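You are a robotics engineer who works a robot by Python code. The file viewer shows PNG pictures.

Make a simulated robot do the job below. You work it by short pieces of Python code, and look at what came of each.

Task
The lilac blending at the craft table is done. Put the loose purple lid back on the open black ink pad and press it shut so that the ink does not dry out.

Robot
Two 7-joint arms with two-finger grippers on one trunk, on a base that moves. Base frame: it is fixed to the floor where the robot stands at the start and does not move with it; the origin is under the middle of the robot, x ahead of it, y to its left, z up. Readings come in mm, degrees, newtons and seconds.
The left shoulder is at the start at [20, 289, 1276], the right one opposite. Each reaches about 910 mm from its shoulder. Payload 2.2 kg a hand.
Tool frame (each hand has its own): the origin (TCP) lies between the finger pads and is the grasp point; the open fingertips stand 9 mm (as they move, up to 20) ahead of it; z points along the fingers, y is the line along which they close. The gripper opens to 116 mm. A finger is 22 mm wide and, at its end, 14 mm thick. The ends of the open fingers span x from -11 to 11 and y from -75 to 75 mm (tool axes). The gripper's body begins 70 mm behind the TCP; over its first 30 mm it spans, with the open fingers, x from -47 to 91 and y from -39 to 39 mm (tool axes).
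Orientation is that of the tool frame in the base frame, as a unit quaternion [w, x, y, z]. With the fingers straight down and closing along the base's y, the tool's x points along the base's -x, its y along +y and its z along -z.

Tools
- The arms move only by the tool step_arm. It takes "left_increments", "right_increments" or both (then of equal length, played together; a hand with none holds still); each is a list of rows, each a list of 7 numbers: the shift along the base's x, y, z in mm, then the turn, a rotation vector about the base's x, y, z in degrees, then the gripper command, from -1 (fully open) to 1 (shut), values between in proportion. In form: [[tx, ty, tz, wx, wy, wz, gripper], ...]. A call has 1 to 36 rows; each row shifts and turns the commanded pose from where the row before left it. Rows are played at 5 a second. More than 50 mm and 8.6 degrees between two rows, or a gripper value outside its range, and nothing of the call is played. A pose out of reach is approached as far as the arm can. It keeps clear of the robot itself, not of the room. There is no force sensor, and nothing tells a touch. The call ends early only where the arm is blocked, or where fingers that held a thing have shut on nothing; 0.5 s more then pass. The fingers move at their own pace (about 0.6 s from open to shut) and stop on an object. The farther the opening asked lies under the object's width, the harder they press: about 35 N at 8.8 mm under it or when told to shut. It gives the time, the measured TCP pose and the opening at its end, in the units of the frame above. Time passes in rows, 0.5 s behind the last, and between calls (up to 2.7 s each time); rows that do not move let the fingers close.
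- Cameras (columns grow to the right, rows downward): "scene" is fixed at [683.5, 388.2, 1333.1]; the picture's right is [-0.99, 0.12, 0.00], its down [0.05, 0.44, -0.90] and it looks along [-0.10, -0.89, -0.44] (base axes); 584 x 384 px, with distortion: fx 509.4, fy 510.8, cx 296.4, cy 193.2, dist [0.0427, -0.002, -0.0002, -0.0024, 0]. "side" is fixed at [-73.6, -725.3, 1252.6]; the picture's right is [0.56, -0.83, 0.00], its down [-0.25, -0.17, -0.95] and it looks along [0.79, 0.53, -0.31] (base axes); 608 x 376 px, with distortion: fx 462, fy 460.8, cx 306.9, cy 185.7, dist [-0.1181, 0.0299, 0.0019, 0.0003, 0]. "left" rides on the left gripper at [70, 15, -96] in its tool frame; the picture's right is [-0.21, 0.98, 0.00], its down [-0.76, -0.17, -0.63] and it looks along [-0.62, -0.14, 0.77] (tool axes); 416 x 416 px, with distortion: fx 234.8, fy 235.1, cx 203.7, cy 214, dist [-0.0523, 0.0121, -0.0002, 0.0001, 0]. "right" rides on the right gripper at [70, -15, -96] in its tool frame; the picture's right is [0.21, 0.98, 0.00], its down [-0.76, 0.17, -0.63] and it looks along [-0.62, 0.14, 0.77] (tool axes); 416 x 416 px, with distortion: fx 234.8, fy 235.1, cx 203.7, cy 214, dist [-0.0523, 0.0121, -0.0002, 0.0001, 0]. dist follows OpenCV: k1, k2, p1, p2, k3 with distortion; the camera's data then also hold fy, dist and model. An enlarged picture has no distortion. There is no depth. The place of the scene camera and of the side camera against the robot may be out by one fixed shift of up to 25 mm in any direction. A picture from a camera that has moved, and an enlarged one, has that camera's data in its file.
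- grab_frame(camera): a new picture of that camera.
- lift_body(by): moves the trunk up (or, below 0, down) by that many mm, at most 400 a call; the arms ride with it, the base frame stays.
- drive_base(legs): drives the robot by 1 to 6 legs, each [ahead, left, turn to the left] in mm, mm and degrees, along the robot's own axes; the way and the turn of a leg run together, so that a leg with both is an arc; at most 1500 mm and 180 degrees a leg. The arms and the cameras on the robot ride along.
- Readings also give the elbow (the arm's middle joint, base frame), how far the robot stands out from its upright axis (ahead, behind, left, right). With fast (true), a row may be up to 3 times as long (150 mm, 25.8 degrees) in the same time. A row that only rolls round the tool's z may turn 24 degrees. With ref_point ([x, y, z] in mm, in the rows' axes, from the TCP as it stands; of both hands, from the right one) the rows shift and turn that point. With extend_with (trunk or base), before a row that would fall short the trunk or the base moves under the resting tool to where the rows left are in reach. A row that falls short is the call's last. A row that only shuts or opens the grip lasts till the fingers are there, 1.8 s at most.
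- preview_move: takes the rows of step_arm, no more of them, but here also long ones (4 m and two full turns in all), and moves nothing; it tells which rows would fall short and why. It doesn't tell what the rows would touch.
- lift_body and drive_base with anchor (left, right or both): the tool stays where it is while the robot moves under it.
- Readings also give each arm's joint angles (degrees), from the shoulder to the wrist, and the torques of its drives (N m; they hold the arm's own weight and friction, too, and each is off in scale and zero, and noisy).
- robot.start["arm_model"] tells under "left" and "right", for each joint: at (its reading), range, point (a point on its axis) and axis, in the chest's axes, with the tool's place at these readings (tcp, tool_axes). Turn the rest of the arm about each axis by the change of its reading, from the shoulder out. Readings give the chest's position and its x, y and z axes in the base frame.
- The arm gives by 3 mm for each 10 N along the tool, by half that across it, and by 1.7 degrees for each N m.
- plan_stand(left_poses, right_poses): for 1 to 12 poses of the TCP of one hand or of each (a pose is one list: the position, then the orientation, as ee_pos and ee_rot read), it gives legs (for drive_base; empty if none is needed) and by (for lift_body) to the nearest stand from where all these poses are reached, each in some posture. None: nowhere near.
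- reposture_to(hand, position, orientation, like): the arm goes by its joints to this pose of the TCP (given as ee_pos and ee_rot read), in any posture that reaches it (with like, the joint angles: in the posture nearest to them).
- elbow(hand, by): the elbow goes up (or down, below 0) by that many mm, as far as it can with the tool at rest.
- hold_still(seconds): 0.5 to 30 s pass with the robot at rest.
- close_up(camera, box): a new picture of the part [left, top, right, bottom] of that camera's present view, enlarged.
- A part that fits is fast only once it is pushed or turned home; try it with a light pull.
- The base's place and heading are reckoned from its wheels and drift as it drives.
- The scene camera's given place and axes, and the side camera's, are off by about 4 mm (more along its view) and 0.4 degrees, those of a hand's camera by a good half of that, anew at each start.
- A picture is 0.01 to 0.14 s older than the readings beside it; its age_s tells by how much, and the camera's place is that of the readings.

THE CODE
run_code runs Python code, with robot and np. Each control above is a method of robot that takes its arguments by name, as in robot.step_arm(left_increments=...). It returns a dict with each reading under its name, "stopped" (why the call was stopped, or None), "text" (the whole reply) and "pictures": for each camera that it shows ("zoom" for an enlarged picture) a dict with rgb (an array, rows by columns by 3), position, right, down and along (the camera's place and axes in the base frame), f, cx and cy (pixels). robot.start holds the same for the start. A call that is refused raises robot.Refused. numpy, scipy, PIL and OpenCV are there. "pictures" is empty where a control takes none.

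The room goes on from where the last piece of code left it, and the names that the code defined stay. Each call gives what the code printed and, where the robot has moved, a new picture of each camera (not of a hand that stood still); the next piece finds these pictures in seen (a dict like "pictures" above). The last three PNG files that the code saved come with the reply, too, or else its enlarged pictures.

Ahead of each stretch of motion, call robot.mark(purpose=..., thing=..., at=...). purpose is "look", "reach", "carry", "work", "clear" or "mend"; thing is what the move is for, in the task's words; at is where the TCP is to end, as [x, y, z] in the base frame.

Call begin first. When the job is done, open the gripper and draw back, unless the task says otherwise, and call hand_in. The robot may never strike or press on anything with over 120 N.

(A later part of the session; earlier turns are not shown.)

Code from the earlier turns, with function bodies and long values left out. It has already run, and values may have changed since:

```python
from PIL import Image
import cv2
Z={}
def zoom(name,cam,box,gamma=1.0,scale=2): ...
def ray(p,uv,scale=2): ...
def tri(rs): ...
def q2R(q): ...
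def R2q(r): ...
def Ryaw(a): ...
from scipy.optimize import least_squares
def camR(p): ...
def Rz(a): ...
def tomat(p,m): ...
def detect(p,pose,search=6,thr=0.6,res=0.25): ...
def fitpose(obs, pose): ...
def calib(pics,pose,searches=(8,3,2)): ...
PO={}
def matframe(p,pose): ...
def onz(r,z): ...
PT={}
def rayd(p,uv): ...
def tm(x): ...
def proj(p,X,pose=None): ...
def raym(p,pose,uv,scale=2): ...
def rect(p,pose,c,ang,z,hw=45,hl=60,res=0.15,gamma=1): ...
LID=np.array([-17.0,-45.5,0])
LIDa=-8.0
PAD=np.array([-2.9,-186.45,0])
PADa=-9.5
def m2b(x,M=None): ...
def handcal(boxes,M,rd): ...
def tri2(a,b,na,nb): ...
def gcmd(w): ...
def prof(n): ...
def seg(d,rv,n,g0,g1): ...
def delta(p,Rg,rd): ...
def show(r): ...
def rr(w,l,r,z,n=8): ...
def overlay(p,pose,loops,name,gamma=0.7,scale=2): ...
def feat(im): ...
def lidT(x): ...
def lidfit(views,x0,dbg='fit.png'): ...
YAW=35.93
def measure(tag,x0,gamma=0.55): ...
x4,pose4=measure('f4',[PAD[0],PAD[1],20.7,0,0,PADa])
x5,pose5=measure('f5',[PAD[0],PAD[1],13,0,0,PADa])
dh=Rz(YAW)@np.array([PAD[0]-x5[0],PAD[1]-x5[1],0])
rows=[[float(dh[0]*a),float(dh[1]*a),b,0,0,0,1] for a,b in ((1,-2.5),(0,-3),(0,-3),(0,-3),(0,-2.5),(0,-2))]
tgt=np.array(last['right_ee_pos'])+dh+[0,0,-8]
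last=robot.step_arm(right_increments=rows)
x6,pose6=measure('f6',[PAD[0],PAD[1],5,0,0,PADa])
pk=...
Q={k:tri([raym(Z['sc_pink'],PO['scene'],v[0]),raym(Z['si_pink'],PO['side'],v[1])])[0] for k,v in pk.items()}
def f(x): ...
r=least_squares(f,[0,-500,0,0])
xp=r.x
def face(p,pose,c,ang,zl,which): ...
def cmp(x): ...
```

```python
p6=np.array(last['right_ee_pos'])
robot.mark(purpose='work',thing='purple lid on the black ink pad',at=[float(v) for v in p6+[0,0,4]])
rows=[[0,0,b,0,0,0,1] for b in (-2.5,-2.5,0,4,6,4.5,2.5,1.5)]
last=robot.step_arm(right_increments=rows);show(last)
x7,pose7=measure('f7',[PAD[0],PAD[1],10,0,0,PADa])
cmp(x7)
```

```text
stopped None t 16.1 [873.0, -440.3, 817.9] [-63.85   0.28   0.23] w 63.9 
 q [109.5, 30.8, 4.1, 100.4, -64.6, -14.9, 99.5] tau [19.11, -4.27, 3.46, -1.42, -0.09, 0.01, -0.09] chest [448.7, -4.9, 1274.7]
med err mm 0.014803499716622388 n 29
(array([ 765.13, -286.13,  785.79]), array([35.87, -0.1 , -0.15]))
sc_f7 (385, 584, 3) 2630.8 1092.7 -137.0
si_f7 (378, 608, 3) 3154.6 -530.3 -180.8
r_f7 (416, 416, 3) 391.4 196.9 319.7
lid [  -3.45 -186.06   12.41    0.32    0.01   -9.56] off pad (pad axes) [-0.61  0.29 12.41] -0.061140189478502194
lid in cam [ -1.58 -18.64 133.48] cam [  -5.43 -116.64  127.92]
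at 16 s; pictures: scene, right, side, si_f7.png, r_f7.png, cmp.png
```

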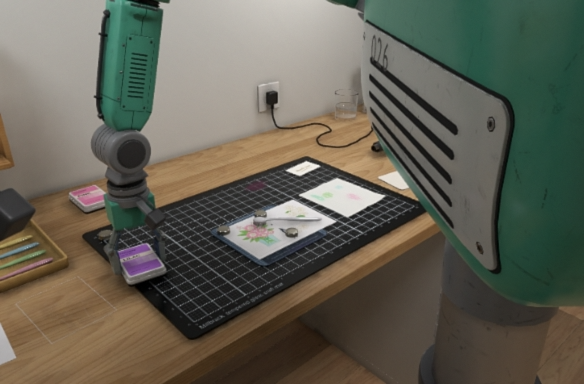

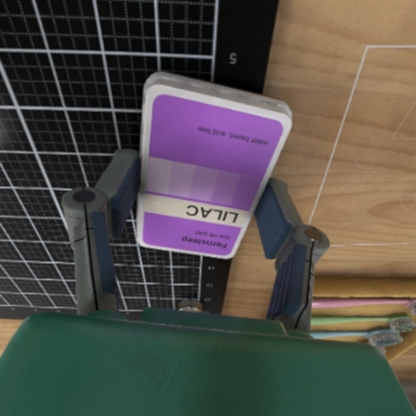

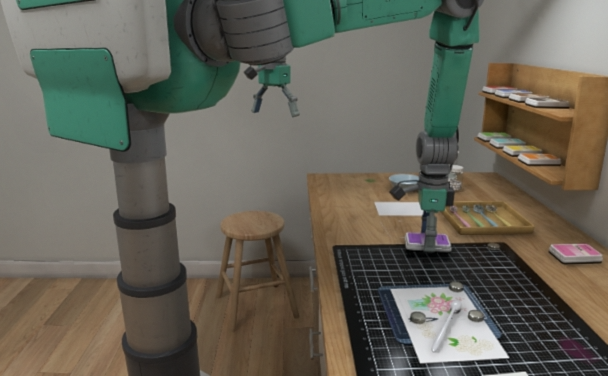

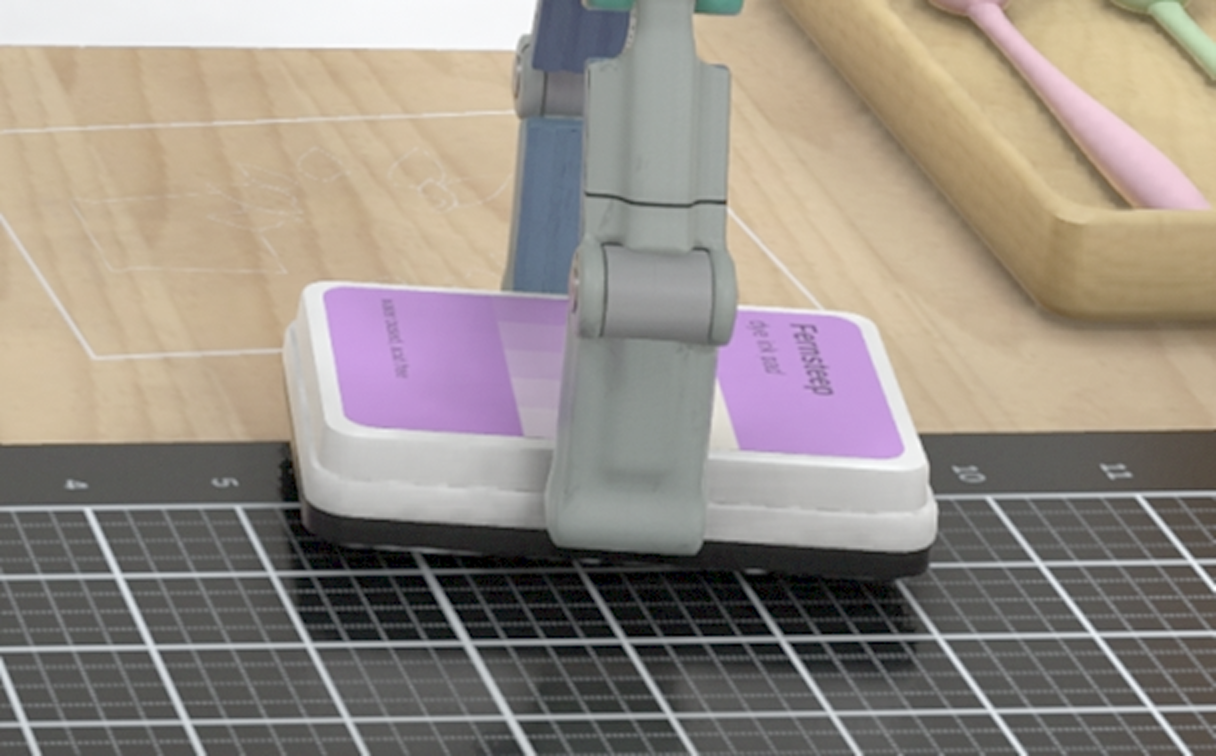

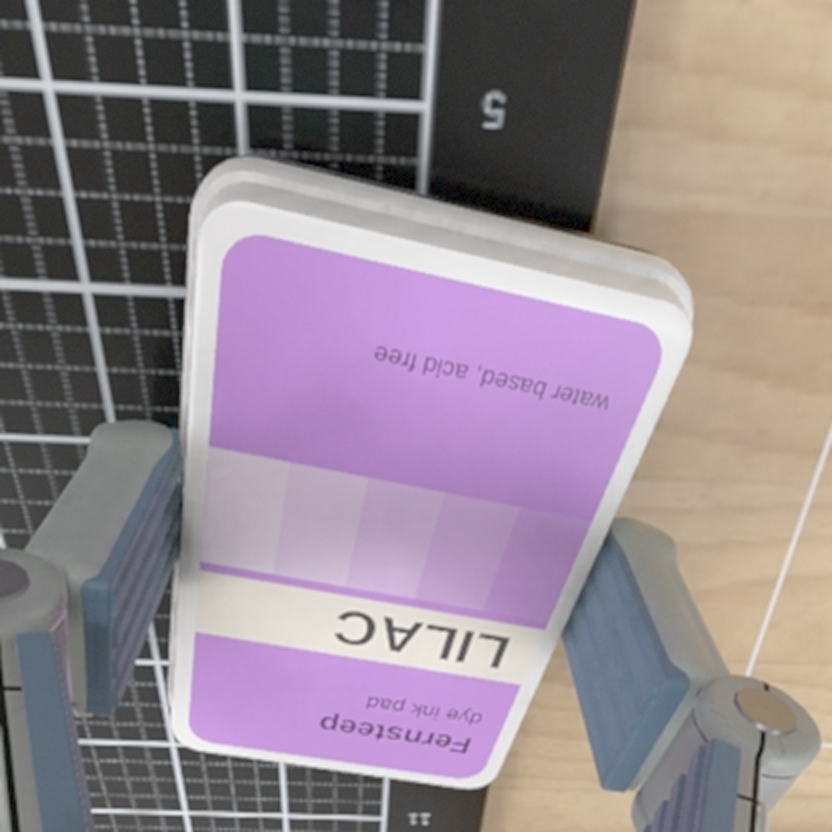

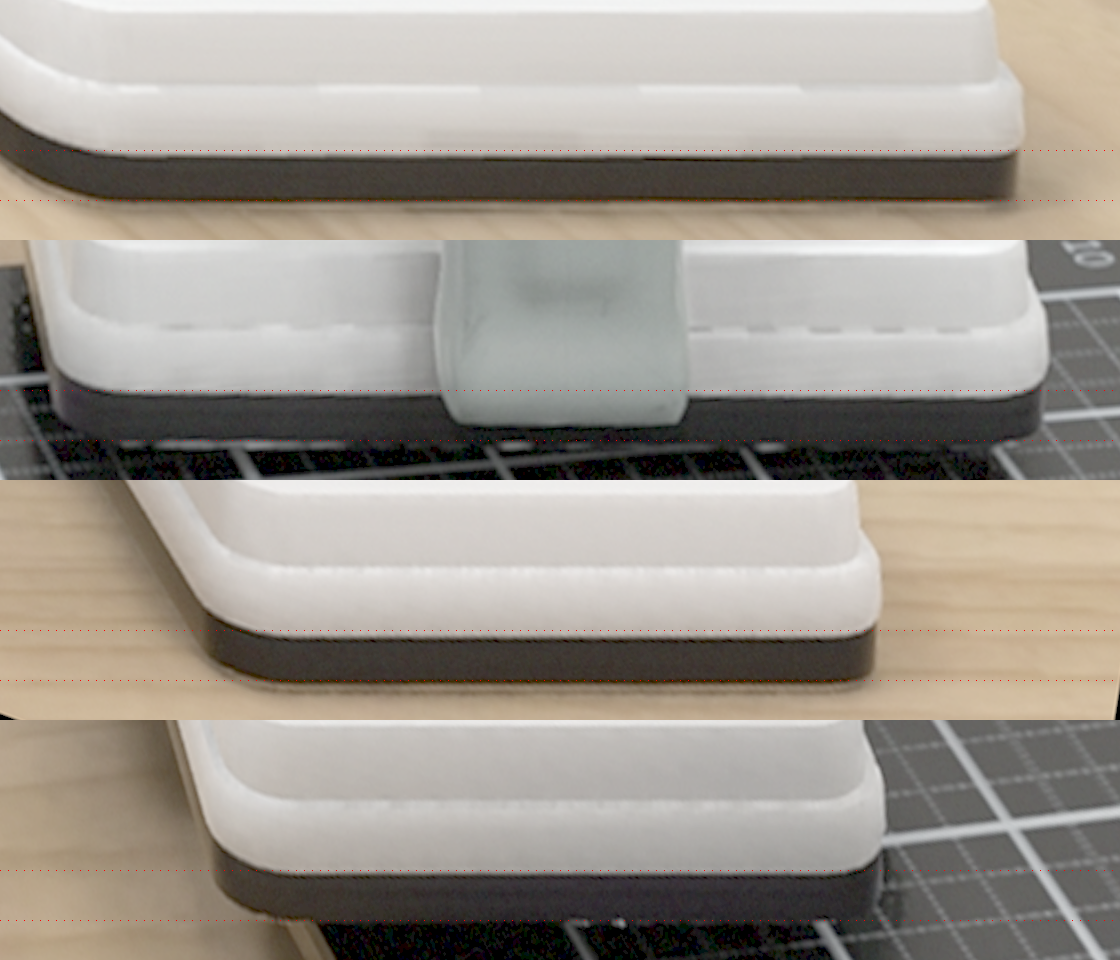

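```python
p7=np.array(last['right_ee_pos'])
robot.mark(purpose='carry',thing='closed ink pad',at=[float(v) for v in p7+[0,0,-6.8]])
last=robot.step_arm(right_increments=[[0,0,b,0,0,0,1] for b in (-2.8,-2.7,-1.3)]);show(last)
assert last['stopped'] is None
up=np.array([-35,40,150.])
robot.mark(purpose='clear',thing='closed ink pad',at=[float(v) for v in np.array(last['right_ee_pos'])+up])
g=gcmd(90)
rows=[[0,0,0,0,0,0,g],[0,0,10,0,0,0,g],[0,0,25,0,0,0,-0.7],[-7,8,35,0,0,0,-0.85],[-12,14,38,0,0,0,-1],[-11,12,29,0,0,0,-1],[-5,6,13,0,0,0,-1]]
last=robot.step_arm(right_increments=rows);show(last)
a=zoom('sc_end','scene',[85,230,195,305],0.6);b=zoom('si_end','side',[385,218,470,272],0.6)
x8=lidfit([(a,PO['scene']),(b,PO['side'])],[PAD[0],PAD[1],6,0,0,PADa],None);print(x8,x8[:3]-PAD)
cmp(x8)
```

```text
stopped None t 16.9 [873.5, -440.4, 812.6] [-63.85   0.28   0.23] w 63.9 
 q [108.4, 30.6, 4.3, 99.6, -64.4, -14.6, 99.4] tau [18.55, -3.24, 3.52, -1.67, -0.12, 0.15, -0.14] chest [448.6, -4.7, 1274.7]
stopped None t 19.3 [838.9, -399.5, 960.6] [-63.85   0.16   0.04] w 114.4 
 q [134.9, 29.0, -0.3, 120.7, -64.0, -21.9, 104.6] tau [15.89, -6.34, 4.65, -2.35, -0.07, -0.09, -0.15] chest [446.3, -2.9, 1274.4]
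sc_end (385, 584, 3) 2630.8 1092.5 -188.1
si_end (378, 608, 3) 3144.6 -527.9 -221.4
[  -3.24 -186.04    6.32    0.03    0.02   -9.59] [-0.34  0.41  6.32]
at 19 s; pictures: scene, right, side, sc_end.png, si_end.png, cmp.png
```

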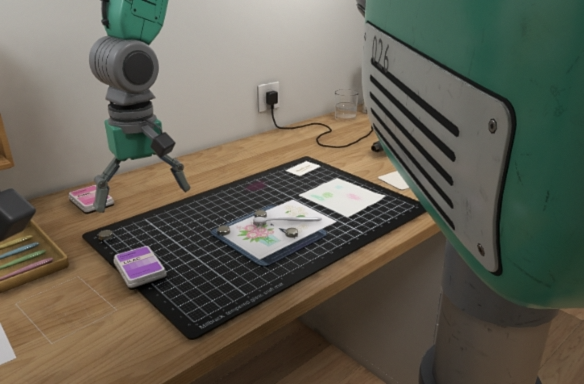

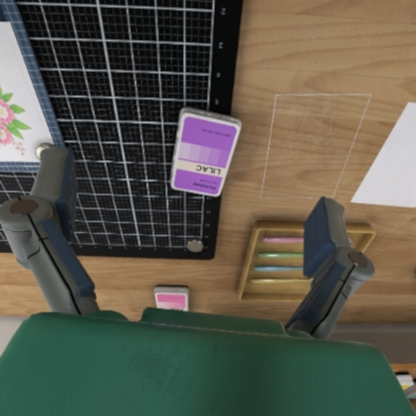

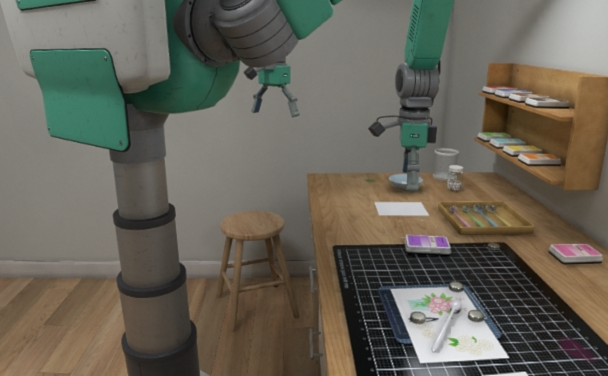

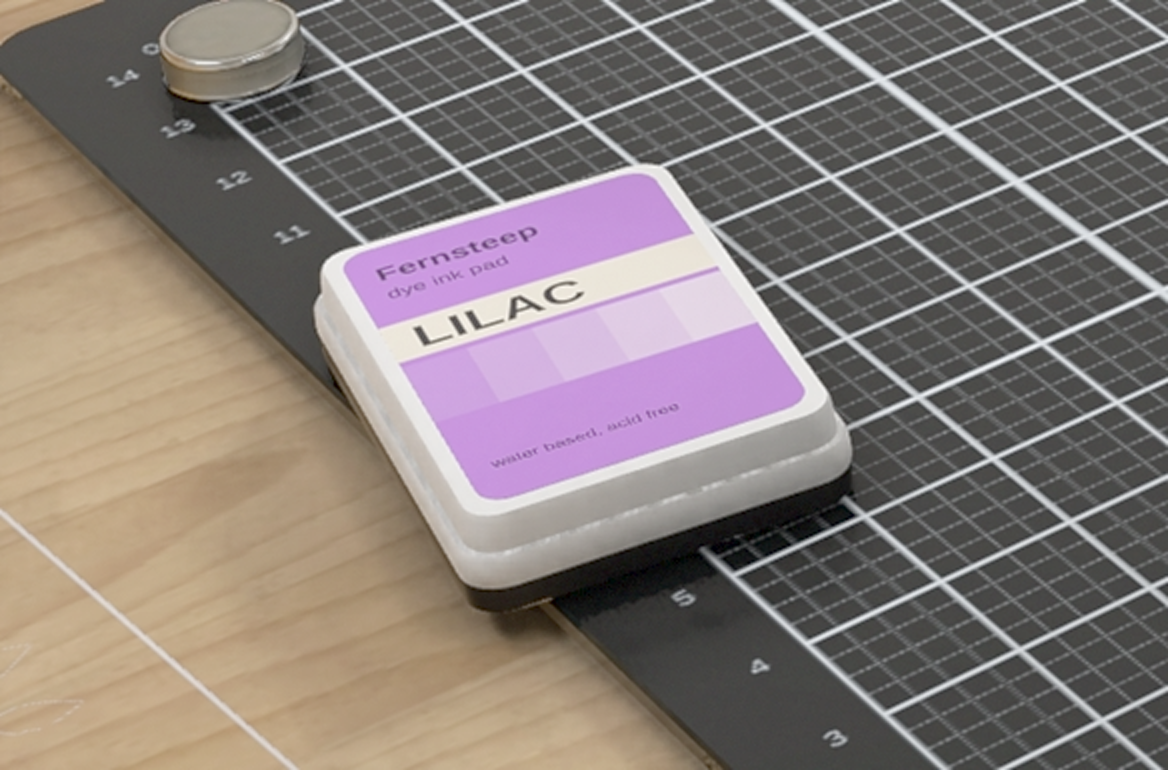

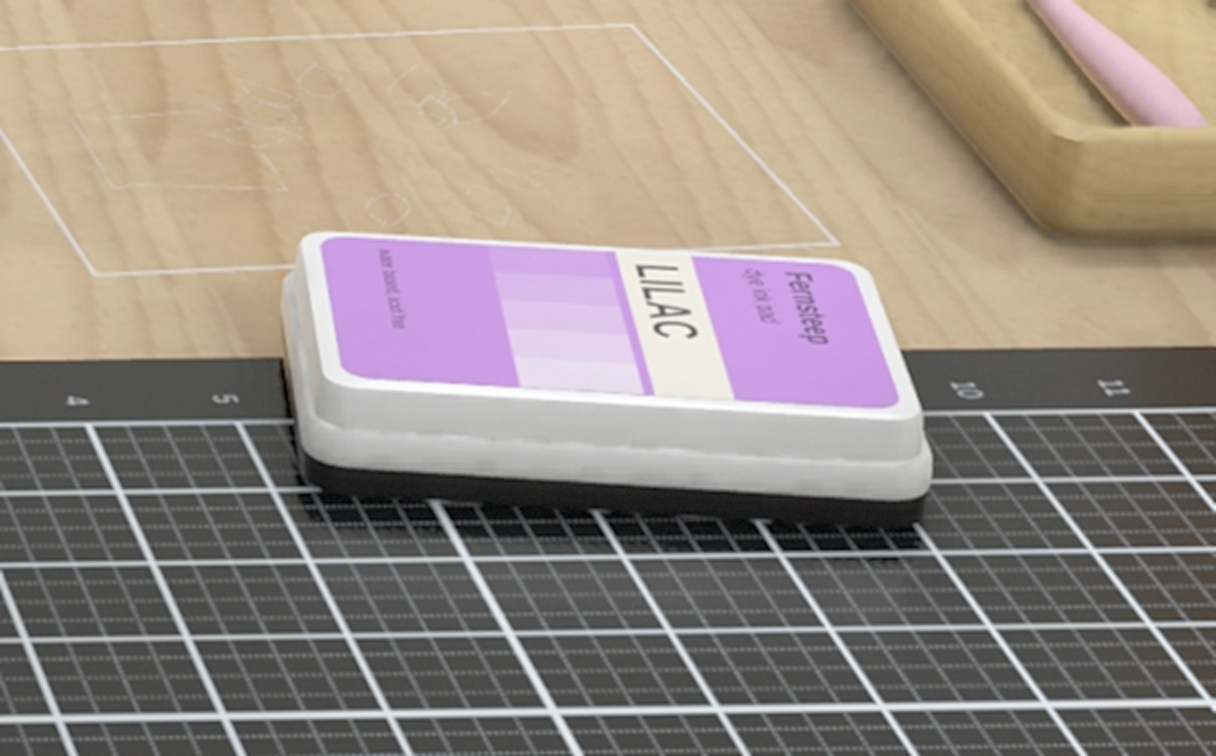

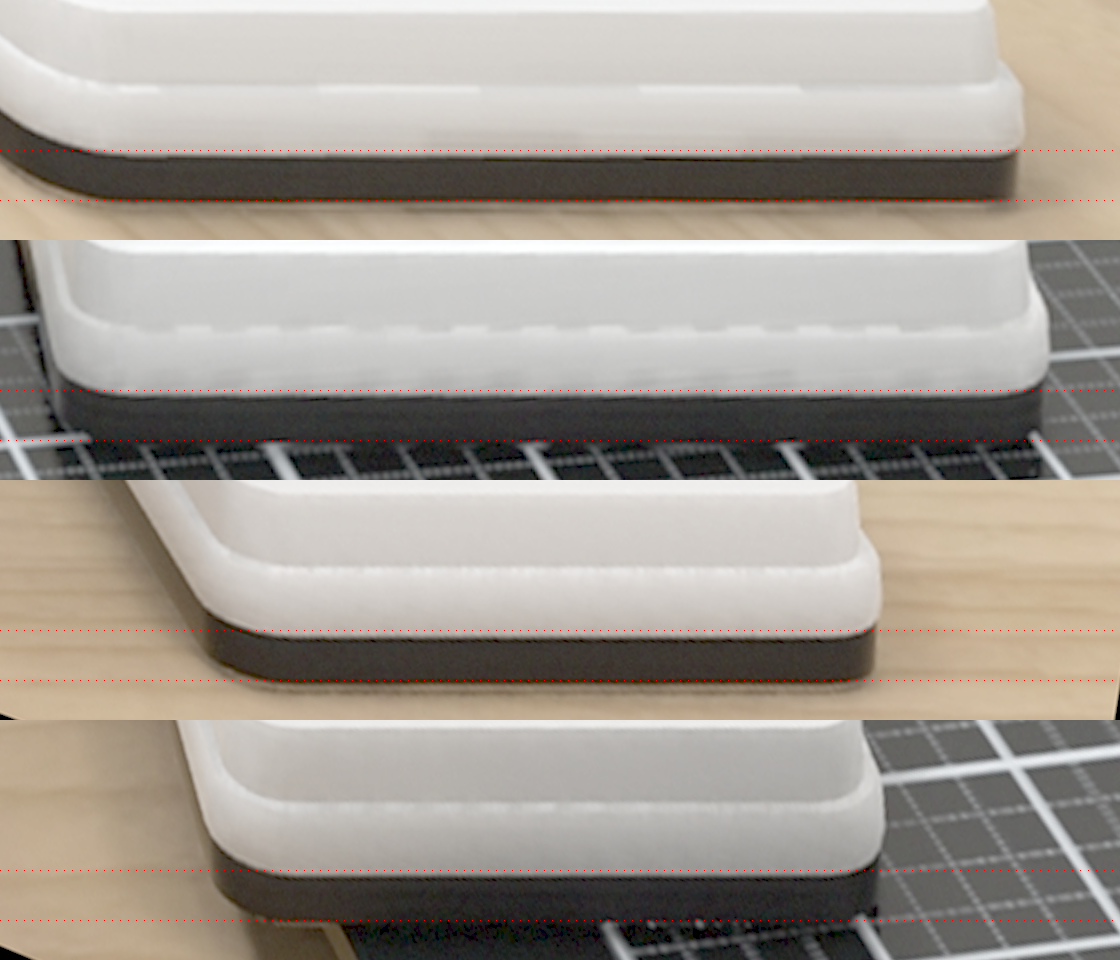

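Request:
hand_in()

```text
Handed in.
```

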